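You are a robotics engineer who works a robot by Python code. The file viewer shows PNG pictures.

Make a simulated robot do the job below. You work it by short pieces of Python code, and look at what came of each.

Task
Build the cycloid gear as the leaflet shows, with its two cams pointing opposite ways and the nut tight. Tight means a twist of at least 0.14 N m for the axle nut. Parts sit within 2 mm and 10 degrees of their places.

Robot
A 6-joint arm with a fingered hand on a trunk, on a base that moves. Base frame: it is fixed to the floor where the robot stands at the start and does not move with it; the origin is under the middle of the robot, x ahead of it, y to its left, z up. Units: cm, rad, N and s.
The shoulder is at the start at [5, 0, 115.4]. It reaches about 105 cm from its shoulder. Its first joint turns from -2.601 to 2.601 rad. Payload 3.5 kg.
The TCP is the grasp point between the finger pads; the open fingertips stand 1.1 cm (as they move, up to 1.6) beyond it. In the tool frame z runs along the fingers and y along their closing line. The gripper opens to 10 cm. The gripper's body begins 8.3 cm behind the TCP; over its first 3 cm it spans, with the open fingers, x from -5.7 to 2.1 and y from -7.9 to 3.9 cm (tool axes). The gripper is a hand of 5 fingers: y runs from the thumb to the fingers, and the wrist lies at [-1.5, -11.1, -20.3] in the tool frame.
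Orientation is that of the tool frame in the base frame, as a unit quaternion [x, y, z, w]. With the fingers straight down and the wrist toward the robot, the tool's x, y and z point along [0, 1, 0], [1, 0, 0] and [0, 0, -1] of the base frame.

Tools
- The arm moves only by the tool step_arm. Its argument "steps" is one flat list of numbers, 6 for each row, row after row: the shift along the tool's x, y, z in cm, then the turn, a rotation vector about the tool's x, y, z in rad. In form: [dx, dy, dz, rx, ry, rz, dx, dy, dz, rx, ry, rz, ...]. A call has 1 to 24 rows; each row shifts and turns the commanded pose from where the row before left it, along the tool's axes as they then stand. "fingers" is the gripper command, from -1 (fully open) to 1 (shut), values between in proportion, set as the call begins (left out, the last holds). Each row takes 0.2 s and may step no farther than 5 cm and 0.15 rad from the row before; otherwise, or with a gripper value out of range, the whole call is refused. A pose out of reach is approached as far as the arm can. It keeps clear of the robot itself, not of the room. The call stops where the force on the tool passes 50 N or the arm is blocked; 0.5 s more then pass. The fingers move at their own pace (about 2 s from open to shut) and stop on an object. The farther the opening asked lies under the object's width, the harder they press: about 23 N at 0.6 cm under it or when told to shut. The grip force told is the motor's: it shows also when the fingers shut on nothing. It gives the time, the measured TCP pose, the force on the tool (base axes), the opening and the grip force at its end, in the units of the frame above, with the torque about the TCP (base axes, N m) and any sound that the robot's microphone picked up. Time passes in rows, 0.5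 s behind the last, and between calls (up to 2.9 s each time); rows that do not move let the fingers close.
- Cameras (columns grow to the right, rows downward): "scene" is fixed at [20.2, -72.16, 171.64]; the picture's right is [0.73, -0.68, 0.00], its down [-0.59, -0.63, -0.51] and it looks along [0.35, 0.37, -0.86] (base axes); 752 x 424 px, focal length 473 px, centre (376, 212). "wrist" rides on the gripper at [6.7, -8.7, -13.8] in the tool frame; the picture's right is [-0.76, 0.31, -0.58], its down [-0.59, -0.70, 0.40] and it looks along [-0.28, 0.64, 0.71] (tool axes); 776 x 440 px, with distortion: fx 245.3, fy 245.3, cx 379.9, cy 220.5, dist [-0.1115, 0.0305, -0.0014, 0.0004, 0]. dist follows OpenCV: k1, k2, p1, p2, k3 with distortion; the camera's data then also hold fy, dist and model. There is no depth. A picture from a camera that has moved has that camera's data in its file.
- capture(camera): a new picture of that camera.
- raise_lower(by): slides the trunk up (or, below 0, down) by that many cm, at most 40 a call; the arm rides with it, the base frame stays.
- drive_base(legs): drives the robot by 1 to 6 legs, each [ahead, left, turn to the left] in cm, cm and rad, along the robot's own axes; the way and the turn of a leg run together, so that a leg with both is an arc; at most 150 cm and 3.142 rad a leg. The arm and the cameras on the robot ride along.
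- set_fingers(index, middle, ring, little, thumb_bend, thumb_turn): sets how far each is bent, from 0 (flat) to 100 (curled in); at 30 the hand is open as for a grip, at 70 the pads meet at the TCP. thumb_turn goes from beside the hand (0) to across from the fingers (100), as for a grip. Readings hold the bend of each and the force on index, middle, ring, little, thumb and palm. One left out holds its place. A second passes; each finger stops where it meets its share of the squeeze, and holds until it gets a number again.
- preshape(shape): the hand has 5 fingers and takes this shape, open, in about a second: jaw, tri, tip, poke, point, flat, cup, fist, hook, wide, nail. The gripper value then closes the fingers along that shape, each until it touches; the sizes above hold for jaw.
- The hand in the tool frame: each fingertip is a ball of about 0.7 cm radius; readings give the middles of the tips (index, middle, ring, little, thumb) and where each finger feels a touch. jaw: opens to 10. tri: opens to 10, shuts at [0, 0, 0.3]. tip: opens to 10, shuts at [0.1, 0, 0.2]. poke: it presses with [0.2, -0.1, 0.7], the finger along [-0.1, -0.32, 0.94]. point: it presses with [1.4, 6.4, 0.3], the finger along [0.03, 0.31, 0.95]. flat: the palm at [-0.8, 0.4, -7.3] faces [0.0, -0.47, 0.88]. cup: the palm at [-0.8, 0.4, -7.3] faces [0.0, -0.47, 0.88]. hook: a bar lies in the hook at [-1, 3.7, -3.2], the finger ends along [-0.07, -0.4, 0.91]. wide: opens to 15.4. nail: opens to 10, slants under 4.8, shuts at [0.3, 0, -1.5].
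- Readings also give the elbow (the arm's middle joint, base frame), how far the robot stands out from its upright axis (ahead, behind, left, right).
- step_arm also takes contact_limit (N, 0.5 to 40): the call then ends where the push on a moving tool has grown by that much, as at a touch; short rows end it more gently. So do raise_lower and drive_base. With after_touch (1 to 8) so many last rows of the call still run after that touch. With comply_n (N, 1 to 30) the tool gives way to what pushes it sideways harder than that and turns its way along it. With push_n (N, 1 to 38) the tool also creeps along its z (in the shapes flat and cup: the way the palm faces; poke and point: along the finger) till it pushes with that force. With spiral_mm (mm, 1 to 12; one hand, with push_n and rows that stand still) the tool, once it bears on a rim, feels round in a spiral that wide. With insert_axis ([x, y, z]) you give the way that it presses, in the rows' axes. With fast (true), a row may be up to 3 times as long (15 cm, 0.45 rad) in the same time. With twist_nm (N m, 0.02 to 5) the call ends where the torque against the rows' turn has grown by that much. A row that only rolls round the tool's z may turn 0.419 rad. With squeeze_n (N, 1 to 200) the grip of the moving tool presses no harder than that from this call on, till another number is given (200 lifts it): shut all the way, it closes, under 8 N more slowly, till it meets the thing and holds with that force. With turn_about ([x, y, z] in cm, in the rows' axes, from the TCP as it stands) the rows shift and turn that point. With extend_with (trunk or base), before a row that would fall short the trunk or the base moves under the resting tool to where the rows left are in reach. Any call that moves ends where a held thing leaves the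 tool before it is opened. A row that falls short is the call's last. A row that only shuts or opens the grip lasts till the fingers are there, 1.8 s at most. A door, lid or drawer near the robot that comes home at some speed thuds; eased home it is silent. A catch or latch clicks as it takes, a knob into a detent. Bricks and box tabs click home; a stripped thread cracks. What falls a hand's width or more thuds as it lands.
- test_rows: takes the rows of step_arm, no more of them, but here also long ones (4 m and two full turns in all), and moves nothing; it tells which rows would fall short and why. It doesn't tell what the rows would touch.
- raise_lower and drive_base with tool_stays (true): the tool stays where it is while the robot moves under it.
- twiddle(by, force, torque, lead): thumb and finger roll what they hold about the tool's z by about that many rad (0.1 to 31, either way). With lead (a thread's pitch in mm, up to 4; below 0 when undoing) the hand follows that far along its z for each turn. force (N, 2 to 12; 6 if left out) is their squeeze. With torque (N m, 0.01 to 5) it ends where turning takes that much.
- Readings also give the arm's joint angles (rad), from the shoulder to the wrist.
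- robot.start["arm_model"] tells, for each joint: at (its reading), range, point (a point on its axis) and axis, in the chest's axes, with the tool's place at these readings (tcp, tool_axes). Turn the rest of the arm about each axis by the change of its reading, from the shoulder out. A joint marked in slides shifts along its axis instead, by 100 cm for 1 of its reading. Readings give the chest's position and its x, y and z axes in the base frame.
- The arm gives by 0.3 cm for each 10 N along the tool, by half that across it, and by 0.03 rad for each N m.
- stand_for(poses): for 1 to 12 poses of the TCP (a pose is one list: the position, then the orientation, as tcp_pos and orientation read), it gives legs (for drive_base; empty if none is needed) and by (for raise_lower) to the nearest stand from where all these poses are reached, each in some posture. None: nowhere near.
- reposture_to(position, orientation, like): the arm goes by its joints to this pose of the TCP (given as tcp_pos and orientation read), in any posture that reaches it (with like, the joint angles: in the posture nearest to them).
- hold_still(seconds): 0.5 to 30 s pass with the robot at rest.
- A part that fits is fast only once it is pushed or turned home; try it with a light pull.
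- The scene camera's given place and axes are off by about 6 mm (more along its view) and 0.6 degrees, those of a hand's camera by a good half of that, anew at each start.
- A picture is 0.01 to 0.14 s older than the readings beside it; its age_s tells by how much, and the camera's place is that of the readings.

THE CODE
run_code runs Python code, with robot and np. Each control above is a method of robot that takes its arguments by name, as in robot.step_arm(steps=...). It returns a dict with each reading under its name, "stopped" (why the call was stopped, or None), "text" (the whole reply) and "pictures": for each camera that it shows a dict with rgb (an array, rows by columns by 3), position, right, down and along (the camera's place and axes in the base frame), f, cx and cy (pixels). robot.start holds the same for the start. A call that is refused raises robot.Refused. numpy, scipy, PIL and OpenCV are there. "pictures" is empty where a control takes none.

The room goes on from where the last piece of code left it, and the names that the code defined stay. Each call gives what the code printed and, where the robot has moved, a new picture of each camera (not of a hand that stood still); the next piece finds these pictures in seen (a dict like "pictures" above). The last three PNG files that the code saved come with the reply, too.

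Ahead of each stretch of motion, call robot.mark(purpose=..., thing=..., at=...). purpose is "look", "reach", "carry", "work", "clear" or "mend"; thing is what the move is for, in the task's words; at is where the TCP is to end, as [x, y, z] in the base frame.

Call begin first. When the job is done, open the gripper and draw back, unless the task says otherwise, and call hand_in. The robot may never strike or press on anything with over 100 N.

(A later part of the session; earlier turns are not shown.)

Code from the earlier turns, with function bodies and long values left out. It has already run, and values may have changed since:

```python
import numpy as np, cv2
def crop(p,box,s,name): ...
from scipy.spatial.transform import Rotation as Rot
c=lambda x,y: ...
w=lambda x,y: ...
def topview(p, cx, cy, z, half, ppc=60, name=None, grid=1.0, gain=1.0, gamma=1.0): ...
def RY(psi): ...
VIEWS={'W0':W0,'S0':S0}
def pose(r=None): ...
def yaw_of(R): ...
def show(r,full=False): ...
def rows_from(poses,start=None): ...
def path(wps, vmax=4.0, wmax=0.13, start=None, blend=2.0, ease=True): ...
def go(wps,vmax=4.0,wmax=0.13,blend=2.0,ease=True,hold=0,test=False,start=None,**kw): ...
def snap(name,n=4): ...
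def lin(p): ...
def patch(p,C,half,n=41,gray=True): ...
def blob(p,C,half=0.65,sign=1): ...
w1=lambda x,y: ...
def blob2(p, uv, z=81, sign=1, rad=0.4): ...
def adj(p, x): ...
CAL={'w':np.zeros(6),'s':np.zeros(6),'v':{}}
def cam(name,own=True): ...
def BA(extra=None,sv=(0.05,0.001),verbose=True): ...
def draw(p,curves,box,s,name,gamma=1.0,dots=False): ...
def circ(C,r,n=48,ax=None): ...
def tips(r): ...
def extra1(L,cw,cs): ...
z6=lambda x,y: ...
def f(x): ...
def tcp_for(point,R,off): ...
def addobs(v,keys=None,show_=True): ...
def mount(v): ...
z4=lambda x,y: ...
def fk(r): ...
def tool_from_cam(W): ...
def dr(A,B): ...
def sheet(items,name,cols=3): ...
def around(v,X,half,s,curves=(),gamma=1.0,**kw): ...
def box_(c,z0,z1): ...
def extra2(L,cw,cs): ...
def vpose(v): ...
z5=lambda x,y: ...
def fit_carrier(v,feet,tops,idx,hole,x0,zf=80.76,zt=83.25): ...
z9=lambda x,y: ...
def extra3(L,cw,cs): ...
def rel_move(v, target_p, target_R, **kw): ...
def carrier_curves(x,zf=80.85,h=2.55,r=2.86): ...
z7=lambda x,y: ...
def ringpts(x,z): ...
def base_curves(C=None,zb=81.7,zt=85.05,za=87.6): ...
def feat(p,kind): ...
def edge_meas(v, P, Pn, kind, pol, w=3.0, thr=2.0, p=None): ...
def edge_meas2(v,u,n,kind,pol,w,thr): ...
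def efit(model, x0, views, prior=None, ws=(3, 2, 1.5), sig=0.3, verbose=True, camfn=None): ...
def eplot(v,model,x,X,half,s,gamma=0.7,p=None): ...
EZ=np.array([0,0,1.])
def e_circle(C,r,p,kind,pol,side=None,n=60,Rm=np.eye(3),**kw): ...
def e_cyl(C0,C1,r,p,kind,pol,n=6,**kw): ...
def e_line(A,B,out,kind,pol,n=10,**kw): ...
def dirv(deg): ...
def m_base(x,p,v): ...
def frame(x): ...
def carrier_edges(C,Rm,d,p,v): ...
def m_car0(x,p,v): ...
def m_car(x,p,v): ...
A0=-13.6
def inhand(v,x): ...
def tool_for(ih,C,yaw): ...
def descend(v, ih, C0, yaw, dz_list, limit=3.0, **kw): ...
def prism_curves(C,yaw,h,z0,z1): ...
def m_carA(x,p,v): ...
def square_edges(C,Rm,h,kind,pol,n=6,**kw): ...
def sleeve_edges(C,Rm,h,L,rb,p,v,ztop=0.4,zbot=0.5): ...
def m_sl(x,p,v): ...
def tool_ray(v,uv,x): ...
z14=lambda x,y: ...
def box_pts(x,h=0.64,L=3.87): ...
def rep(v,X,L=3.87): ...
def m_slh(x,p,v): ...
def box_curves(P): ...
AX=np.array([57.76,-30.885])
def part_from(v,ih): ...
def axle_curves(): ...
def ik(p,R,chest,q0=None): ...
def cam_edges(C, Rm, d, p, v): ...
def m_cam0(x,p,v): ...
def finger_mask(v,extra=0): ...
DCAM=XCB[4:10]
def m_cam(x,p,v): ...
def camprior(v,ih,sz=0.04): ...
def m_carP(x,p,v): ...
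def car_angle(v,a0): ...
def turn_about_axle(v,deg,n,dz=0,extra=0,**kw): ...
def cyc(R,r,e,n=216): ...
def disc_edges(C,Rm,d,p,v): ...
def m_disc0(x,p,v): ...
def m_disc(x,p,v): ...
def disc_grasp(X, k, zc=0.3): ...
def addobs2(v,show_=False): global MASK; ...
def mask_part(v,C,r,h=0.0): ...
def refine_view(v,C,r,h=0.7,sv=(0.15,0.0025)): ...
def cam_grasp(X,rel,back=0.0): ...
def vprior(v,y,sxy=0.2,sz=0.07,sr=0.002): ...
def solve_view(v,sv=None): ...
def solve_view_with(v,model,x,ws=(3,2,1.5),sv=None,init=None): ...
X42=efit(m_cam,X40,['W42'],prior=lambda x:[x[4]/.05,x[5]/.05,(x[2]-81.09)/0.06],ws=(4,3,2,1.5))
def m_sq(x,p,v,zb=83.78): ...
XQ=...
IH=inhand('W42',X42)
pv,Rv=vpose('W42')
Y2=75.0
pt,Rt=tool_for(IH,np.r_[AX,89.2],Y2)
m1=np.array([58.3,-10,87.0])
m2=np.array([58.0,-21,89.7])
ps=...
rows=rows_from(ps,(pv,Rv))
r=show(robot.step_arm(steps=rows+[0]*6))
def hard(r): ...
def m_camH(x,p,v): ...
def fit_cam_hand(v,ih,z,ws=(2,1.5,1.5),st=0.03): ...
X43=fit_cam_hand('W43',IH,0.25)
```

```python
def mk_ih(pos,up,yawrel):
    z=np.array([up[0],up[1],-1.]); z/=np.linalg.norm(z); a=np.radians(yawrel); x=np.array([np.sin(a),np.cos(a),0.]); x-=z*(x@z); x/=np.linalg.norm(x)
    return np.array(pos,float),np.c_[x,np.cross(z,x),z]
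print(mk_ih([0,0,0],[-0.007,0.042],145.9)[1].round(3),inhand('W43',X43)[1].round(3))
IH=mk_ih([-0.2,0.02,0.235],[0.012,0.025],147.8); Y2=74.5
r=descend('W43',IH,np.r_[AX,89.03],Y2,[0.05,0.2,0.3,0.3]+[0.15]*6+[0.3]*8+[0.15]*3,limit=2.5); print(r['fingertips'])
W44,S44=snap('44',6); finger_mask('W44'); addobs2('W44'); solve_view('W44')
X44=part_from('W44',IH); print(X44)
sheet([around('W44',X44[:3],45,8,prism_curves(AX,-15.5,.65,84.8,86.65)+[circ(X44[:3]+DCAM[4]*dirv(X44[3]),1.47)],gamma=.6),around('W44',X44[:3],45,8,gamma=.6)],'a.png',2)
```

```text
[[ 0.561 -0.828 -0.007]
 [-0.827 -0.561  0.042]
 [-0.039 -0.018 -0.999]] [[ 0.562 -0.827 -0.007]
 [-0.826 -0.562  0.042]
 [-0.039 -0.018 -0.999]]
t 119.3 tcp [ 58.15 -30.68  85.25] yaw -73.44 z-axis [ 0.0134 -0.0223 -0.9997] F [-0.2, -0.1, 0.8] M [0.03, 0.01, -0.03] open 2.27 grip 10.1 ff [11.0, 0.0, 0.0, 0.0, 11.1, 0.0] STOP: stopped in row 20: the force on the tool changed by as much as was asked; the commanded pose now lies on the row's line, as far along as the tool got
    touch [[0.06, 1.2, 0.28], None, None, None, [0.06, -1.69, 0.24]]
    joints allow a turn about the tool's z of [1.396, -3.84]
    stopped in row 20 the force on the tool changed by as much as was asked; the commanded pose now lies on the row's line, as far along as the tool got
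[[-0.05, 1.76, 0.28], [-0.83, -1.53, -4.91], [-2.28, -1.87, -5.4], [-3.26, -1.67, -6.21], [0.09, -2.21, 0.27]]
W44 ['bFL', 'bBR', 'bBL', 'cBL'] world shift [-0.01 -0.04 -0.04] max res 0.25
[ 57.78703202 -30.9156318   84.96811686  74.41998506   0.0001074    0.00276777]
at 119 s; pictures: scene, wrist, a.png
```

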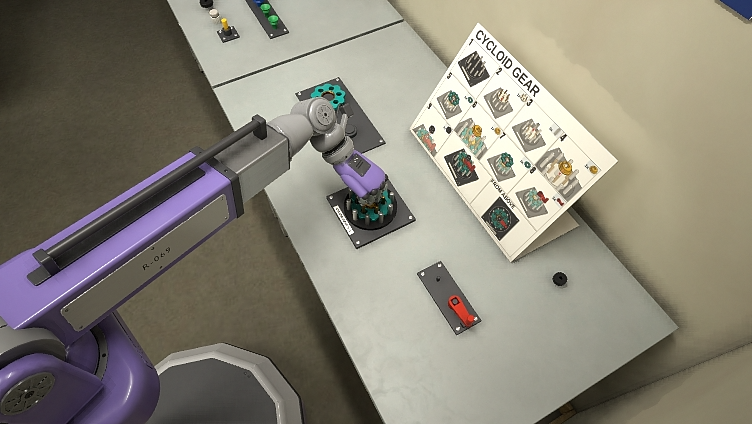

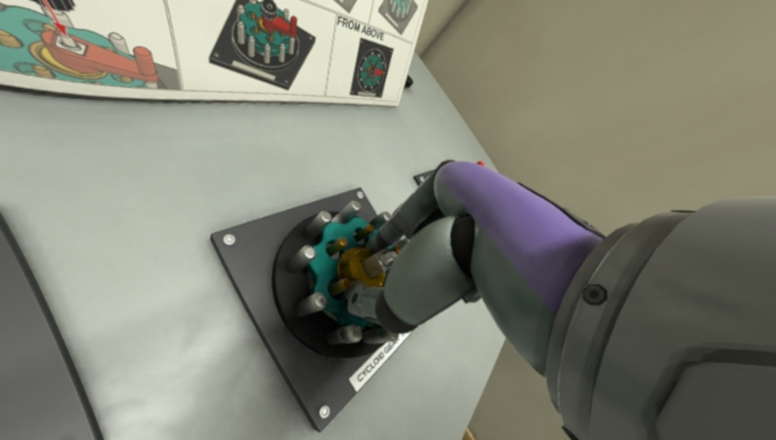

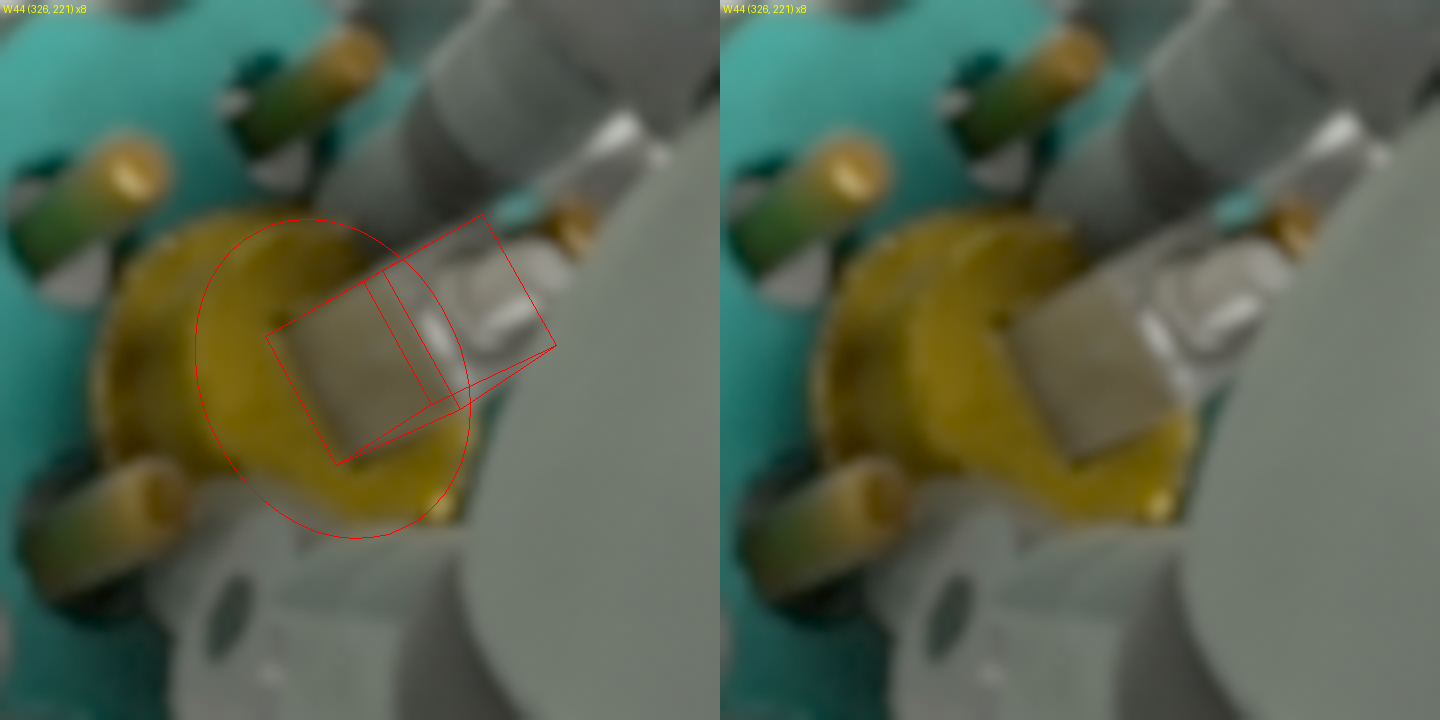

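```python
XL=efit(lambda x,p,v:m_disc(list(x)+[0,0],p,v),[71.61,0.84,82.6,-86.7],['W33','W34','W35','S40'],ws=(3,2,1.5)); XL=list(XL)+[0,0]
pv,Rv=vpose('W44')
robot.mark(purpose='clear',thing='second cam',at=[float(pv[0]),float(pv[1]),89.4])
ps=[(pv,Rv)]+[(pv+[0,0,z],Rv) for z in(0.3,1.0,2.0,3.2,4.2)]
r=show(robot.step_arm(steps=rows_from(ps,(pv,Rv)),fingers=0.32))
W45,S45=snap('45',6); finger_mask('W45'); addobs2('W45'); solve_view('W45')
pg,Rg=disc_grasp(XL,80,0.32); print(pg,yaw_of(Rg))
robot.mark(purpose='reach',thing='second disc',at=[float(x) for x in pg])
pv,Rv=vpose('W45')
r=go([(pv+[1.5,5,0.6],RY(-63)),(pg+[-1.5,-4,6.0],RY(-14)),(pg+[0,0,4.3],Rg)],start=(pv,Rv),vmax=3.0,fingers=-1,hold=1)
W46,S46=snap('46',6); finger_mask('W46'); addobs2('W46',True); solve_view('W46')
X46=efit(m_disc,XL,['W46'],prior=lambda x:hard([x[4]/.002,x[5]/.002,(x[2]-82.6)/0.05]),ws=(5,3,2,1.5))
sheet([eplot('W46',m_disc,X46,X46[:3],72,5),around('W45',[*AX,85],60,6,gamma=.6),around('S46',[*AX,84],30,12,[circ(np.r_[AX,84.97]+.29*dirv(74.5),1.47)])],'a.png',2)
```

```text
x [ 71.577   0.792  82.595 -86.563] 
sd [0.004 0.003 0.005 0.038] n 908 med px 0.15
t 122.1 tcp [ 58.11 -30.7   89.31] yaw -73.44 z-axis [ 0.0134 -0.0223 -0.9997] F [0.1, 0.3, 0.4] M [-0.03, -0.02, 0.02] open 3.34 grip 0.0 ff [0.1, 0.0, 0.1, 0.1, 0.0, 0.1] STOP: None
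    joints allow a turn about the tool's z of [1.047, -3.665]
W45 ['bFL', 'bBR', 'bBL', 'dFR', 'dBR', 'cBL'] world shift [-0.05  0.03 -0.01] max res 0.25
[71.38617548  0.79393095 82.54538959] -6.563000050267447
t 125.5 tcp [71.49  1.07 86.83] yaw -6.73 z-axis [ 0.  0. -1.] F [1.3, -0.8, 0.0] M [0.0, 0.02, 0.0] open 9.97 grip 0.1 ff [0.0, 0.1, 0.0, 0.1, 0.1, 0.1] STOP: None
    joints allow a turn about the tool's z of [1.047, -1.92]
W46 bBL [510.2 408.7] [-0.12 -1.45]
W46 dBR [469.  333.1] [ 0.38 -1.14]
W46 dBL [318.  199.2] [ 1.7  -0.93]
W46 ['bBL', 'dBR', 'dBL'] world shift [-0.18  0.11  0.01] max res 0.11
x [ 71.575   0.775  82.582 -86.539   0.001   0.002] 
sd [0.009 0.007 0.018 0.084 0.002 0.002] n 518 med px 0.03
at 125 s; pictures: scene, wrist, a.png
```

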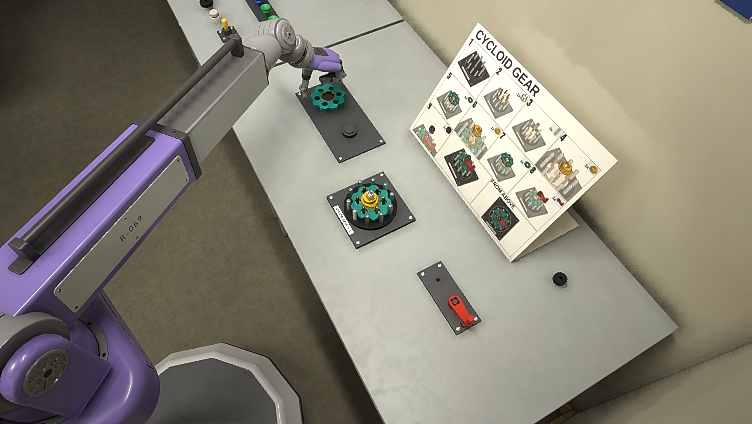

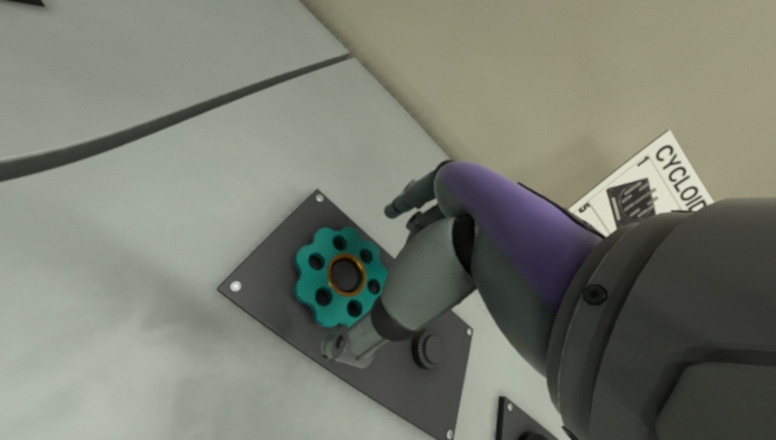

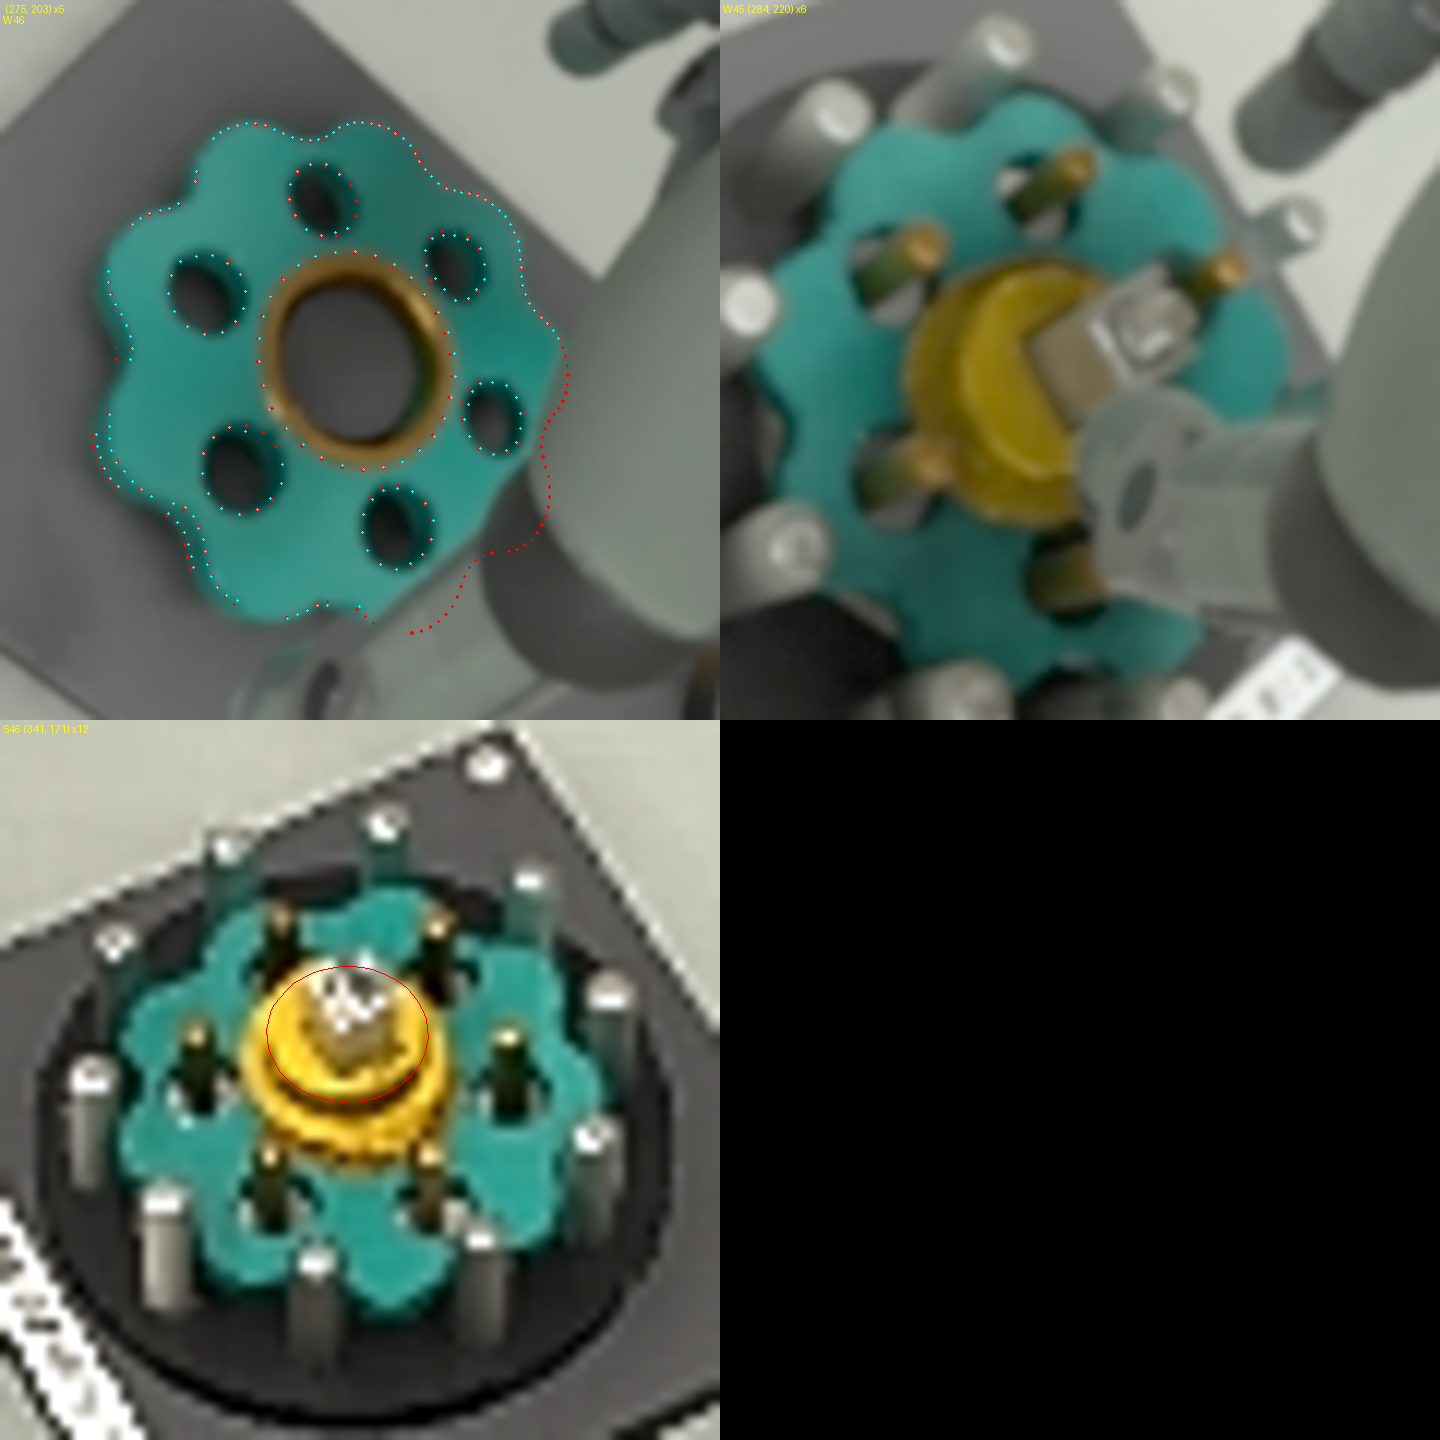

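```python
pg,Rg=disc_grasp(X46,80,0.33); print(pg,yaw_of(Rg))
r=rel_move('W46',pg,Rg,vmax=1.1,hold=1)
W47,S47=snap('47',6); finger_mask('W47'); addobs2('W47')
solve_view_with('W47',m_disc,X46,init=CAL['v']['W46'],ws=(5,3,2,1.5))
pv,Rv=vpose('W47'); er=Rv.T@(pg-pv); print(pv,yaw_of(Rv),'disc in tool',inhand('W47',X46)[0],'err in tool',er)
assert np.abs(er).max()<0.4
r=show(robot.step_arm(steps=[float(x) for x in er]+[0,0,0]+[0]*6*6,fingers=-0.48,squeeze_n=12)); print(r['fingertips'],r['bend'])
W48,S48=snap('48',6); finger_mask('W48'); addobs2('W48'); solve_view('W48')
X48=efit(m_disc,X46,['W48'],ws=(4,2,1.5)); print(inhand('W48',X48)[0],inhand('W48',X48)[1][:,2])
eplot('W48',m_disc,X48,X48[:3],90,5).save('a.png')
```

```text
[71.38393577  0.7764907  82.5224048 ] -6.539475624285784
t 127.2 tcp [71.69  0.76 82.44] yaw -6.16 z-axis [-0.0015 -0.0013 -1.    ] F [-1.2, 0.7, -0.5] M [-0.01, -0.03, 0.0] open 9.97 grip 0.1 ff [0.0, 0.0, 0.0, 0.0, 0.0, 0.0] STOP: None
    joints allow a turn about the tool's z of [1.047, -1.745]
W47 world shift [-0.12  0.05  0.03]
[71.47699516  0.7938776  82.43325852] -6.174219503856253 disc in tool [-0.0083867   0.09939886 -0.14920318] err in tool [-0.02722328 -0.09069452 -0.08912246]
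t 129.1 tcp [71.81  0.7  82.64] yaw -6.16 z-axis [-0.0015 -0.0013 -1.    ] F [-1.0, 0.3, 0.5] M [0.01, 0.02, 0.0] open 8.49 grip 12.3 ff [11.5, 0.1, 0.0, 0.0, 11.8, 0.0] STOP: None
    mean force [-0.38, -0.32, 0.17]
    touch [[0.12, 4.37, 0.09], None, None, None, [0.1, -4.16, 0.3]]
    joints allow a turn about the tool's z of [1.047, -1.745]
[[0.0, 4.67, 0.15], [-0.78, -1.62, -4.46], [-2.3, -1.95, -5.18], [-3.12, -1.83, -6.12], [0.05, -4.64, 0.31]] [38.0, 99.0, 100.0, 100.0, 38.0, 99.0]
W48 ['dBL'] world shift [-0.13  0.13 -0.02] max res 0.03
x [ 71.727   0.784  82.6   -86.691  -0.011   0.015] 
sd [0.018 0.01  0.029 0.121 0.005 0.004] n 145 med px 0.16
[0.04000394 0.25932563 0.00663021] [ 0.01198194  0.01183568 -0.99985816]
at 129 s; pictures: scene, wrist, a.png
```

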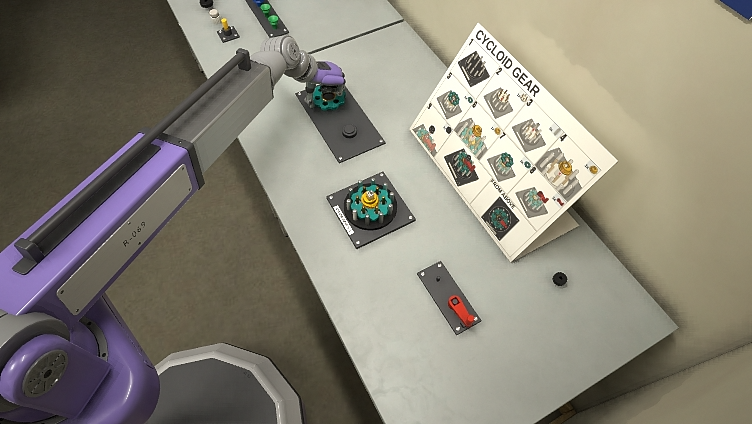

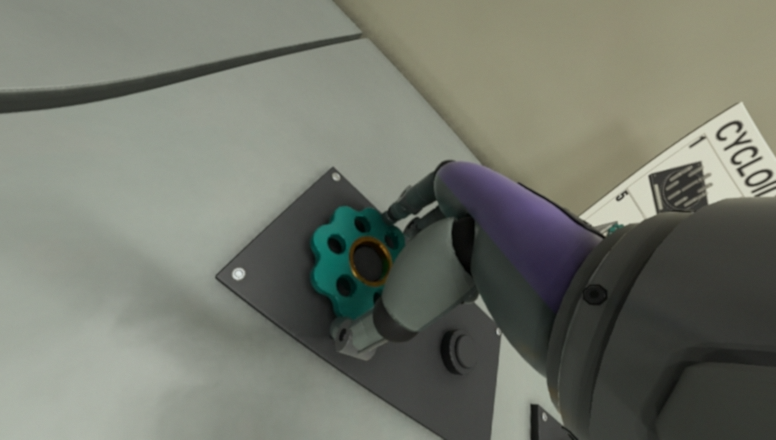

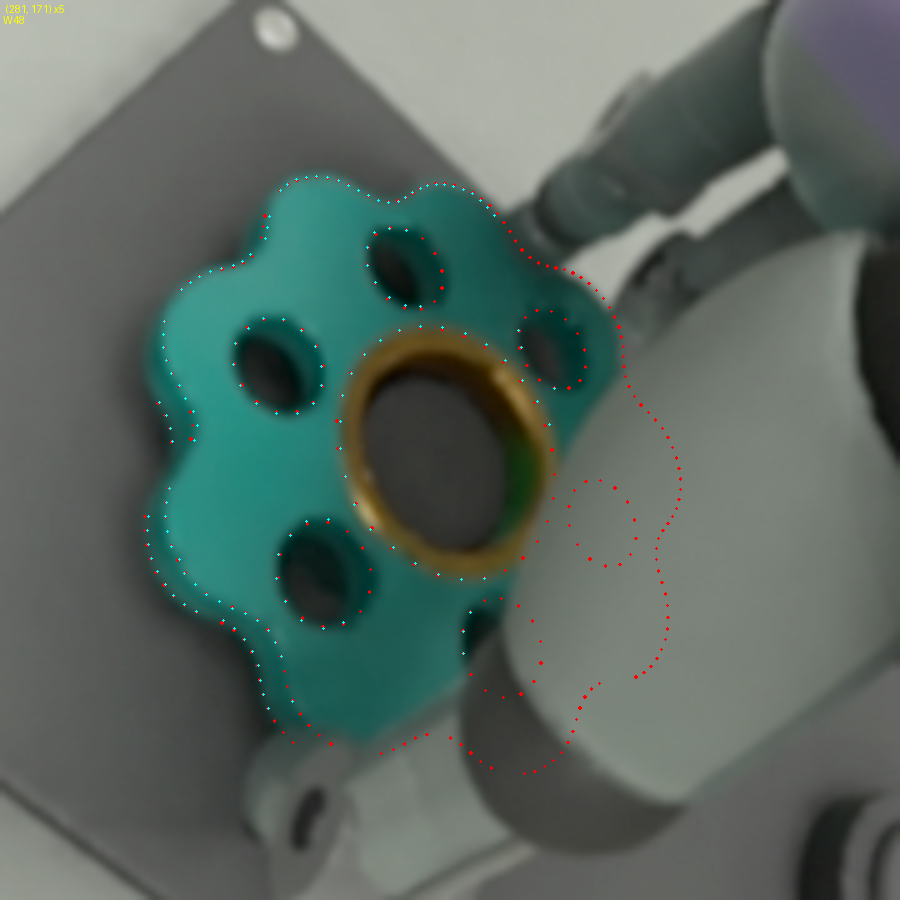

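```python
IH=inhand('W48',X48); pv,Rv=vpose('W48'); TH2=74.5; C2=AX+0.29*dirv(TH2)[:2]; PH2=-163.35
pt,Rt=tool_for(IH,np.r_[C2,88.8],PH2); print(pt,yaw_of(Rt))
robot.mark(purpose='carry',thing='second disc onto the second cam',at=[float(pt[0]),float(pt[1]),84.9])
mid=pv+0.35*(pt-pv); mid[2]=89.4
ps=[(pv+[0,0,z],Rv) for z in(0.4,1.2)]+path([(pv+[0,0,3.5],Rv),(mid,RY(-30)),(pt,Rt)],vmax=2.6,wmax=0.11,blend=2.0,start=(pv+[0,0,1.2],Rv))
r=show(robot.step_arm(steps=rows_from(ps,(pv,Rv))+[0]*12)); print(r['fingertips'],len(ps))
W49,S49=snap('49',6); finger_mask('W49'); addobs2('W49'); solve_view('W49')
X49=efit(m_disc,part_from('W49',IH),['W49'],ws=(4,3,2,1.5)); refine_view('W49',X49[:3],4.7); X49=efit(m_disc,X49,['W49'],ws=(1.5,1.5)); print(inhand('W49',X49)[0],inhand('W49',X49)[1][:,2],C2,PH2)
sheet([eplot('W49',m_disc,X49,X49[:3],90,4),around('W49',[*AX,84],120,3,[circ(np.r_[AX,0]+4.8*dirv(A0-90+36*k)+85.45*EZ,0.42) for k in range(10)],gamma=.7)],'a.png',2)
```

```text
[ 57.76558963 -30.35313166  88.80308065] -82.88262512869382
t 133.5 tcp [ 57.91 -30.46  88.97] yaw -83.01 z-axis [ 0.0146 -0.0091 -0.9999] F [0.2, 0.4, 0.5] M [0.0, -0.03, 0.02] open 8.43 grip 11.9 ff [11.3, 0.1, 0.0, 0.1, 10.9, 0.0] STOP: None
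    mean force [-0.23, -0.12, -0.26]
    touch [[-0.01, 4.25, 0.17], None, None, None, [0.1, -4.25, 0.31]]
    joints allow a turn about the tool's z of [1.047, -3.84]
[[-0.04, 4.86, 0.17], [-0.72, -1.53, -4.93], [-2.29, -1.95, -5.45], [-3.21, -1.66, -6.33], [0.05, -4.64, 0.31]] 19
W49 ['bFL', 'bBR', 'bBL', 'cBL'] world shift [ 0.02 -0.04 -0.08] max res 0.21
x [  57.889  -30.894   88.895 -164.308    0.033   -0.005] 
sd [0.008 0.031 0.052 0.155 0.005 0.006] n 133 med px 0.19
W49 world shift [ 0.07 -0.03 -0.15]
view change [-0.077 -0.001  0.034 -0.     0.003 -0.002]
x [  57.891  -30.908   88.86  -164.291    0.031   -0.   ] 
sd [0.008 0.031 0.051 0.156 0.005 0.006] n 132 med px 0.20
[0.03412928 0.26525295 0.02173793] [ 0.00504743  0.04432519 -0.99900441] [ 57.83749913 -30.60554717] -163.35
at 134 s; pictures: scene, wrist, a.png
```

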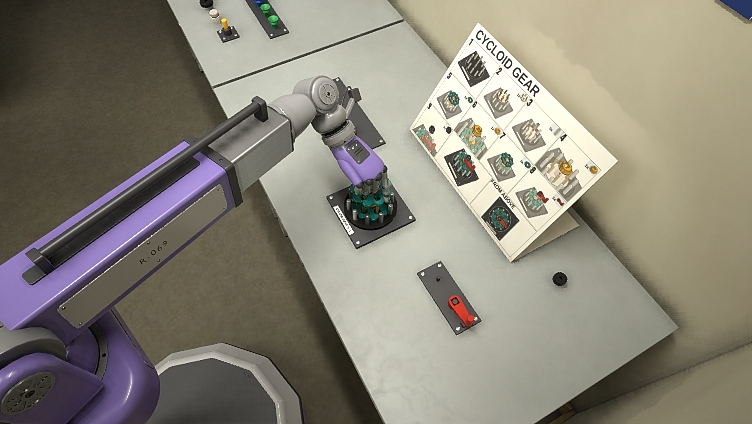

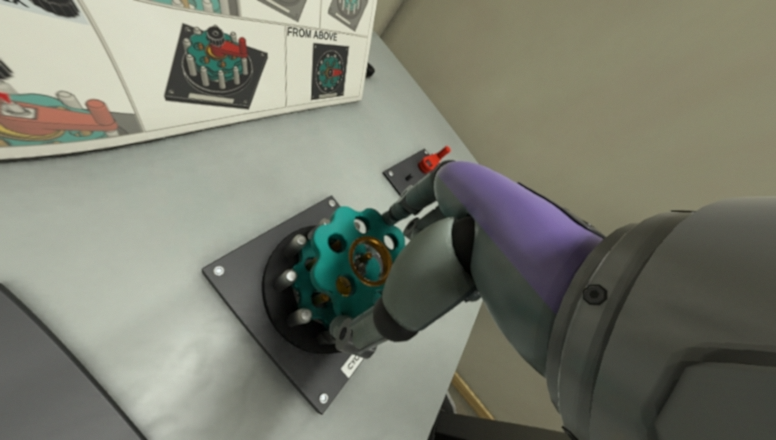

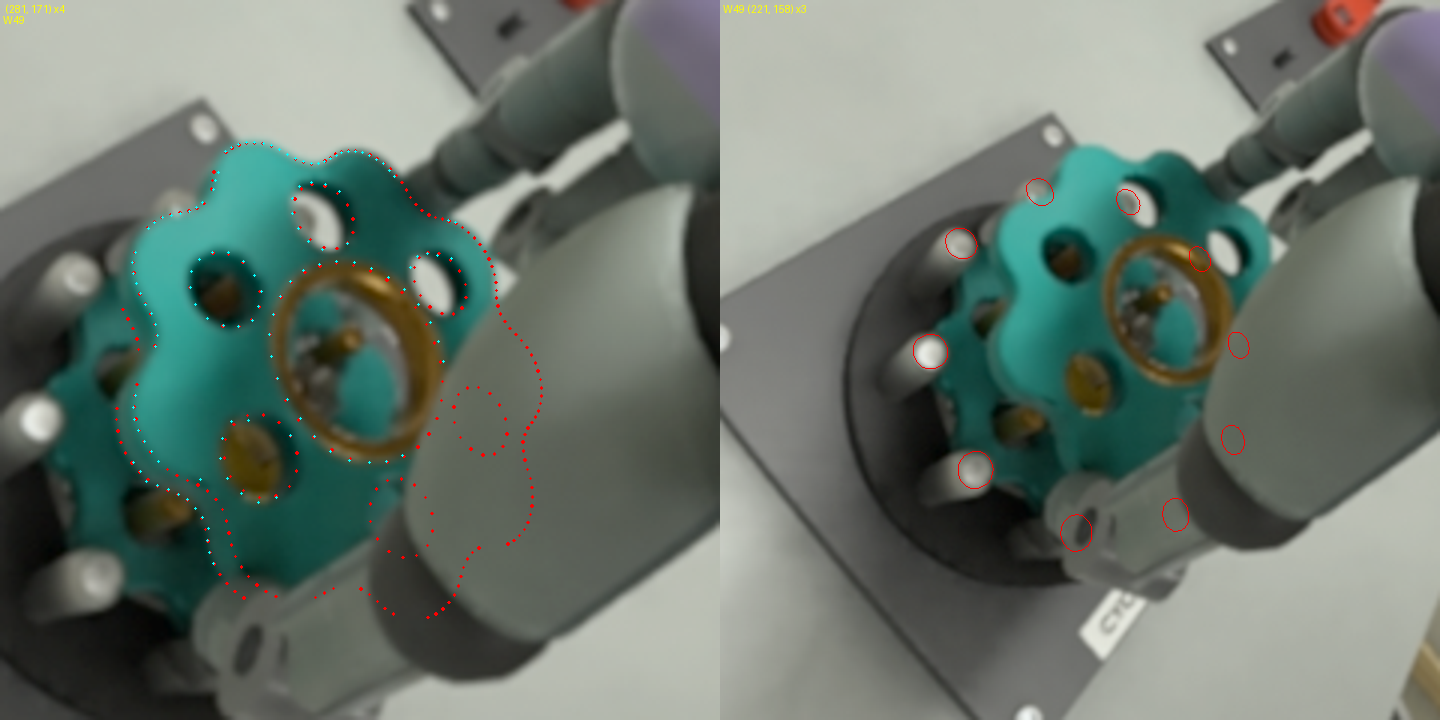

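```python
Xu=X49.copy(); Xu[4:6]*=0.8; IH=inhand('W49',Xu)
r=descend('W49',IH,np.r_[C2,X49[2]],PH2,[0.1,0.4,0.6,0.6,0.4,X49[2]-86.5-2.1,0],limit=2.5); print(r['fingertips'])
W50,S50=snap('50',8); finger_mask('W50'); addobs2('W50'); solve_view('W50')
X50=efit(m_disc,part_from('W50',IH),['W50'],ws=(3,2,1.5)); refine_view('W50',X50[:3],4.7); X50=efit(m_disc,X50,['W50'],ws=(1.5,1.5)); print(inhand('W50',X50)[0],inhand('W50',X50)[1][:,2],C2,PH2)
sheet([eplot('W50',m_disc,X50,X50[:3],90,4),around('W50',[*AX,85],90,4,[circ(np.r_[AX,0]+4.8*dirv(A0-90+36*k)+85.45*EZ,0.42) for k in range(10)],gamma=.7)],'a.png',2)
```

```text
t 135.1 tcp [ 58.04 -30.13  86.47] yaw -81.87 z-axis [ 0.0188 -0.0388 -0.9991] F [0.3, 0.5, -2.0] M [-0.01, -0.03, -0.01] open 8.42 grip 12.2 ff [11.3, 0.1, 0.0, 0.0, 10.9, 0.0] STOP: None
    touch [[-0.08, 4.32, 0.16], None, None, None, [0.13, -4.21, 0.29]]
    joints allow a turn about the tool's z of [1.047, -4.014]
[[-0.04, 4.86, 0.17], [-0.72, -1.53, -4.93], [-2.29, -1.95, -5.45], [-3.21, -1.66, -6.33], [0.05, -4.64, 0.31]]
W50 ['bFL', 'bBR', 'bBL', 'cBL'] world shift [-0.07  0.05  0.05] max res 0.16
x [  57.825  -30.531   86.439 -163.203   -0.01    -0.009] 
sd [0.007 0.026 0.033 0.149 0.005 0.005] n 134 med px 0.22
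W50 world shift [-0.01  0.06  0.  ]
view change [-0.07  -0.023  0.016 -0.001  0.003 -0.002]
x [  57.833  -30.543   86.427 -163.212   -0.011   -0.005] 
sd [0.007 0.026 0.033 0.149 0.005 0.005] n 134 med px 0.22
[0.02557195 0.29032242 0.05649882] [ 0.00451613  0.02968979 -0.99954896] [ 57.83749913 -30.60554717] -163.35
at 135 s; pictures: scene, wrist, a.png
```

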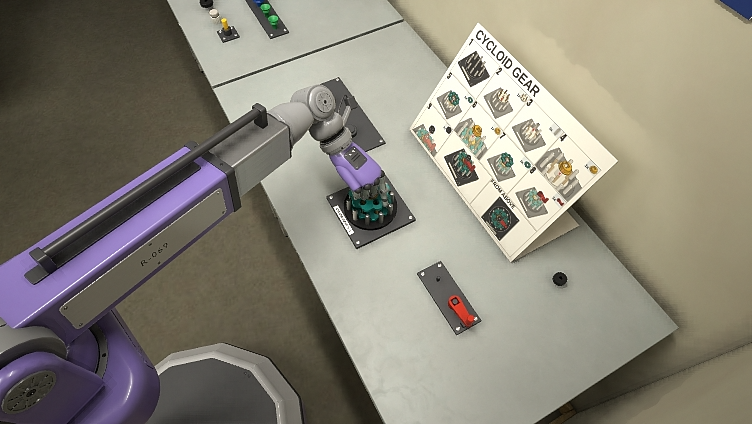

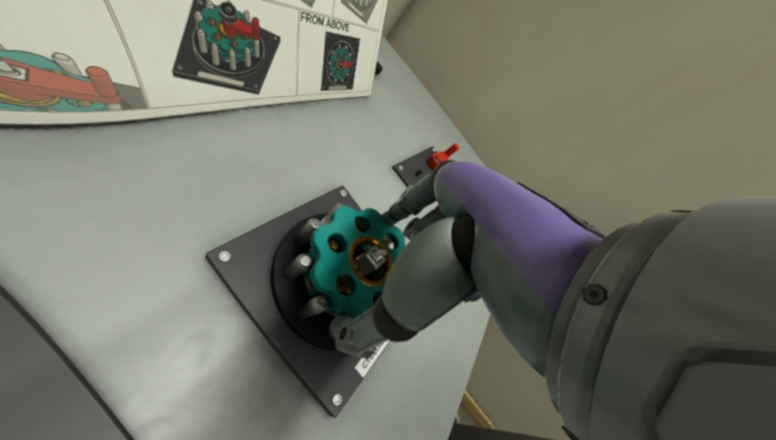

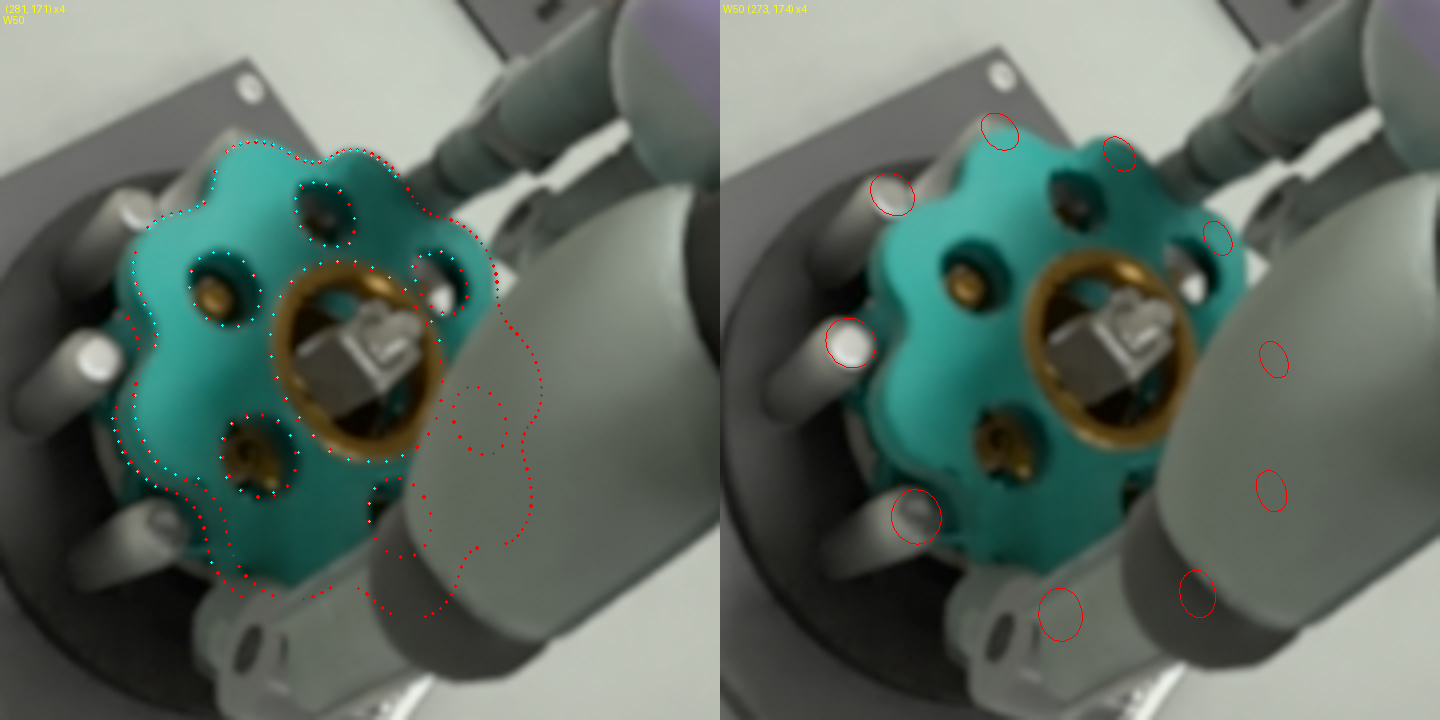

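```python
Xu=X50.copy(); Xu[4:6]*=0.6; IH=inhand('W50',Xu)
r=descend('W50',IH,np.r_[C2,X50[2]],PH2,[0.05]+[0.12]*7+[0.15]*7,limit=3.0); print(r['fingertips'])
W51,S51=snap('51',6); finger_mask('W51'); addobs2('W51'); solve_view('W51')
X51=efit(m_disc,part_from('W51',IH),['W51'],ws=(3,2,1.5)); print(inhand('W51',X51)[0],inhand('W51',X51)[1][:,2],vpose('W51')[0])
sheet([eplot('W51',m_disc,X51,X51[:3],90,4),around('W51',[*AX,85],90,4,gamma=.7)],'a.png',2)
```

```text
t 138.7 tcp [ 57.81 -30.21  84.94] yaw -82.09 z-axis [ 0.0081 -0.0295 -0.9995] F [-0.4, 0.0, 1.0] M [-0.03, 0.02, 0.02] open 8.07 grip 12.1 ff [10.0, 0.0, 0.1, 0.0, 9.6, 0.1] STOP: stopped in row 15: the force on the tool changed by as much as was asked; the commanded pose now lies on the row's line, as far along as the tool got
    touch [[0.08, 4.4, 0.19], None, None, None, [0.04, -4.18, 0.37]]
    joints allow a turn about the tool's z of [1.222, -4.014]
    stopped in row 15 the force on the tool changed by as much as was asked; the commanded pose now lies on the row's line, as far along as the tool got
[[0.14, 4.71, 0.26], [-0.72, -1.53, -4.93], [-2.32, -1.95, -5.62], [-3.21, -1.66, -6.33], [-0.14, -4.38, 0.29]]
W51 ['bFL', 'bBR', 'bBL', 'cBL'] world shift [ 0.06 -0.07 -0.08] max res 0.23
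x [  57.815  -30.675   84.884 -163.141    0.002    0.001] 
sd [0.006 0.022 0.028 0.126 0.004 0.006] n 127 med px 0.19
[0.125185   0.37267858 0.05872188] [ 0.00805809  0.03433471 -0.9993779 ] [ 57.63844157 -30.3221986   84.92982766]
at 139 s; pictures: scene, wrist, a.png
```

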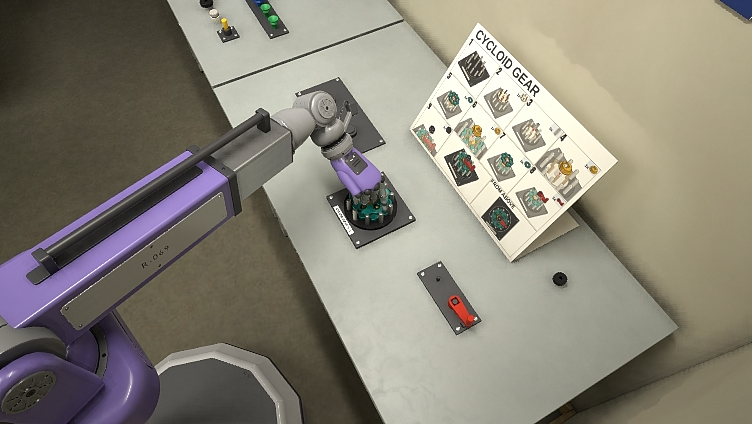

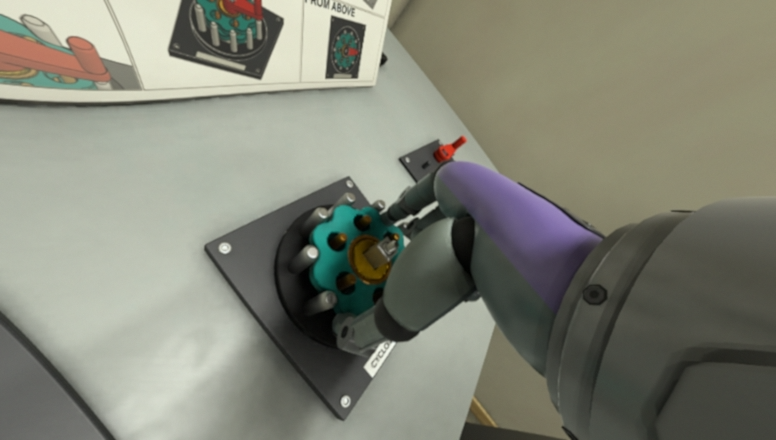

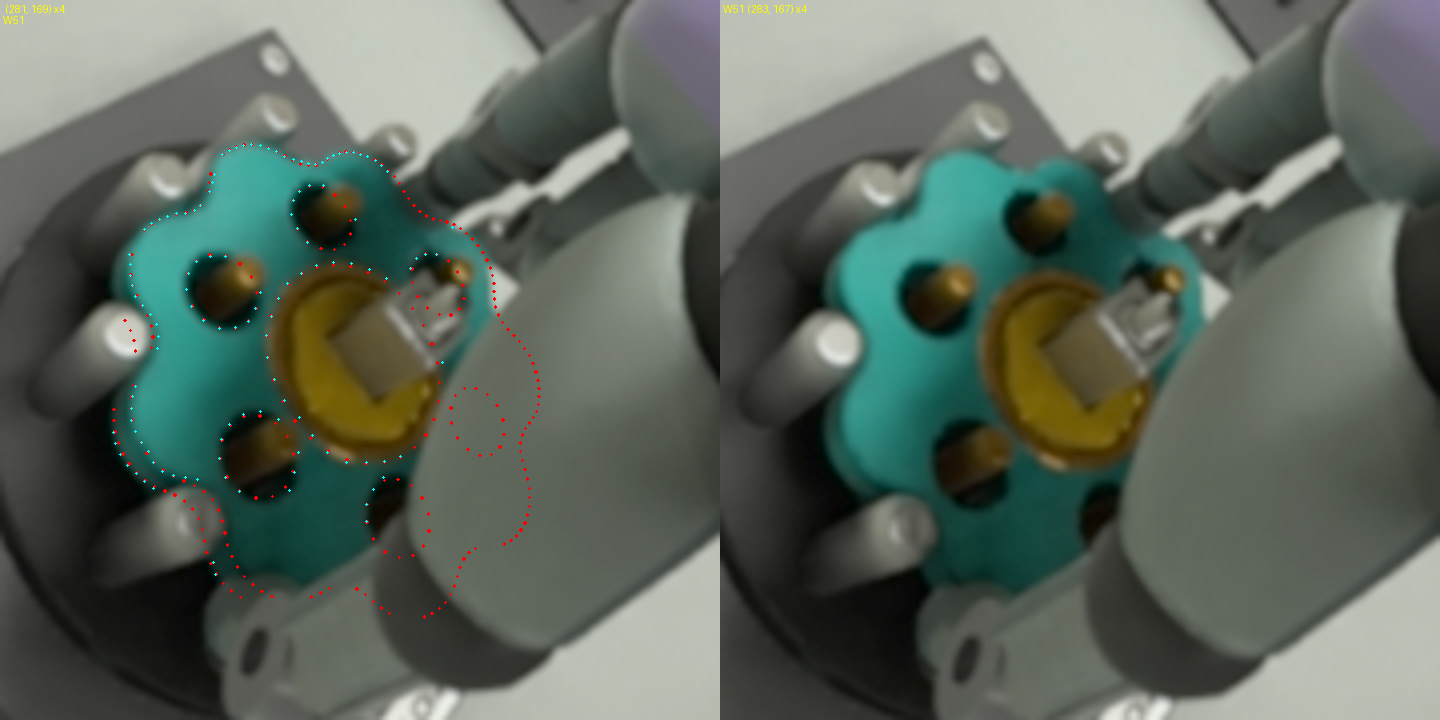

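```python
kc=np.array([54.7,-61,82])
sheet([around(v,kc,h,240/h,gamma=.8) for v,h in(('S0',24),('W23',48),('W27',36),('W32',36),('W11',30),('W49',30))],'a.png',3)
crop(VIEWS['W24'],(20,260,260,420),5,'b.png')
nc=np.array([75.2,-70.1,80.7])
sheet([around(v,nc,h,240/h,gamma=.45) for v,h in(('S0',12),('W23',14),('W24',22),('W25',24),('W26',24),('W11',14))],'c.png',3)
```

```text
at 139 s; pictures: a.png, b.png, c.png
```

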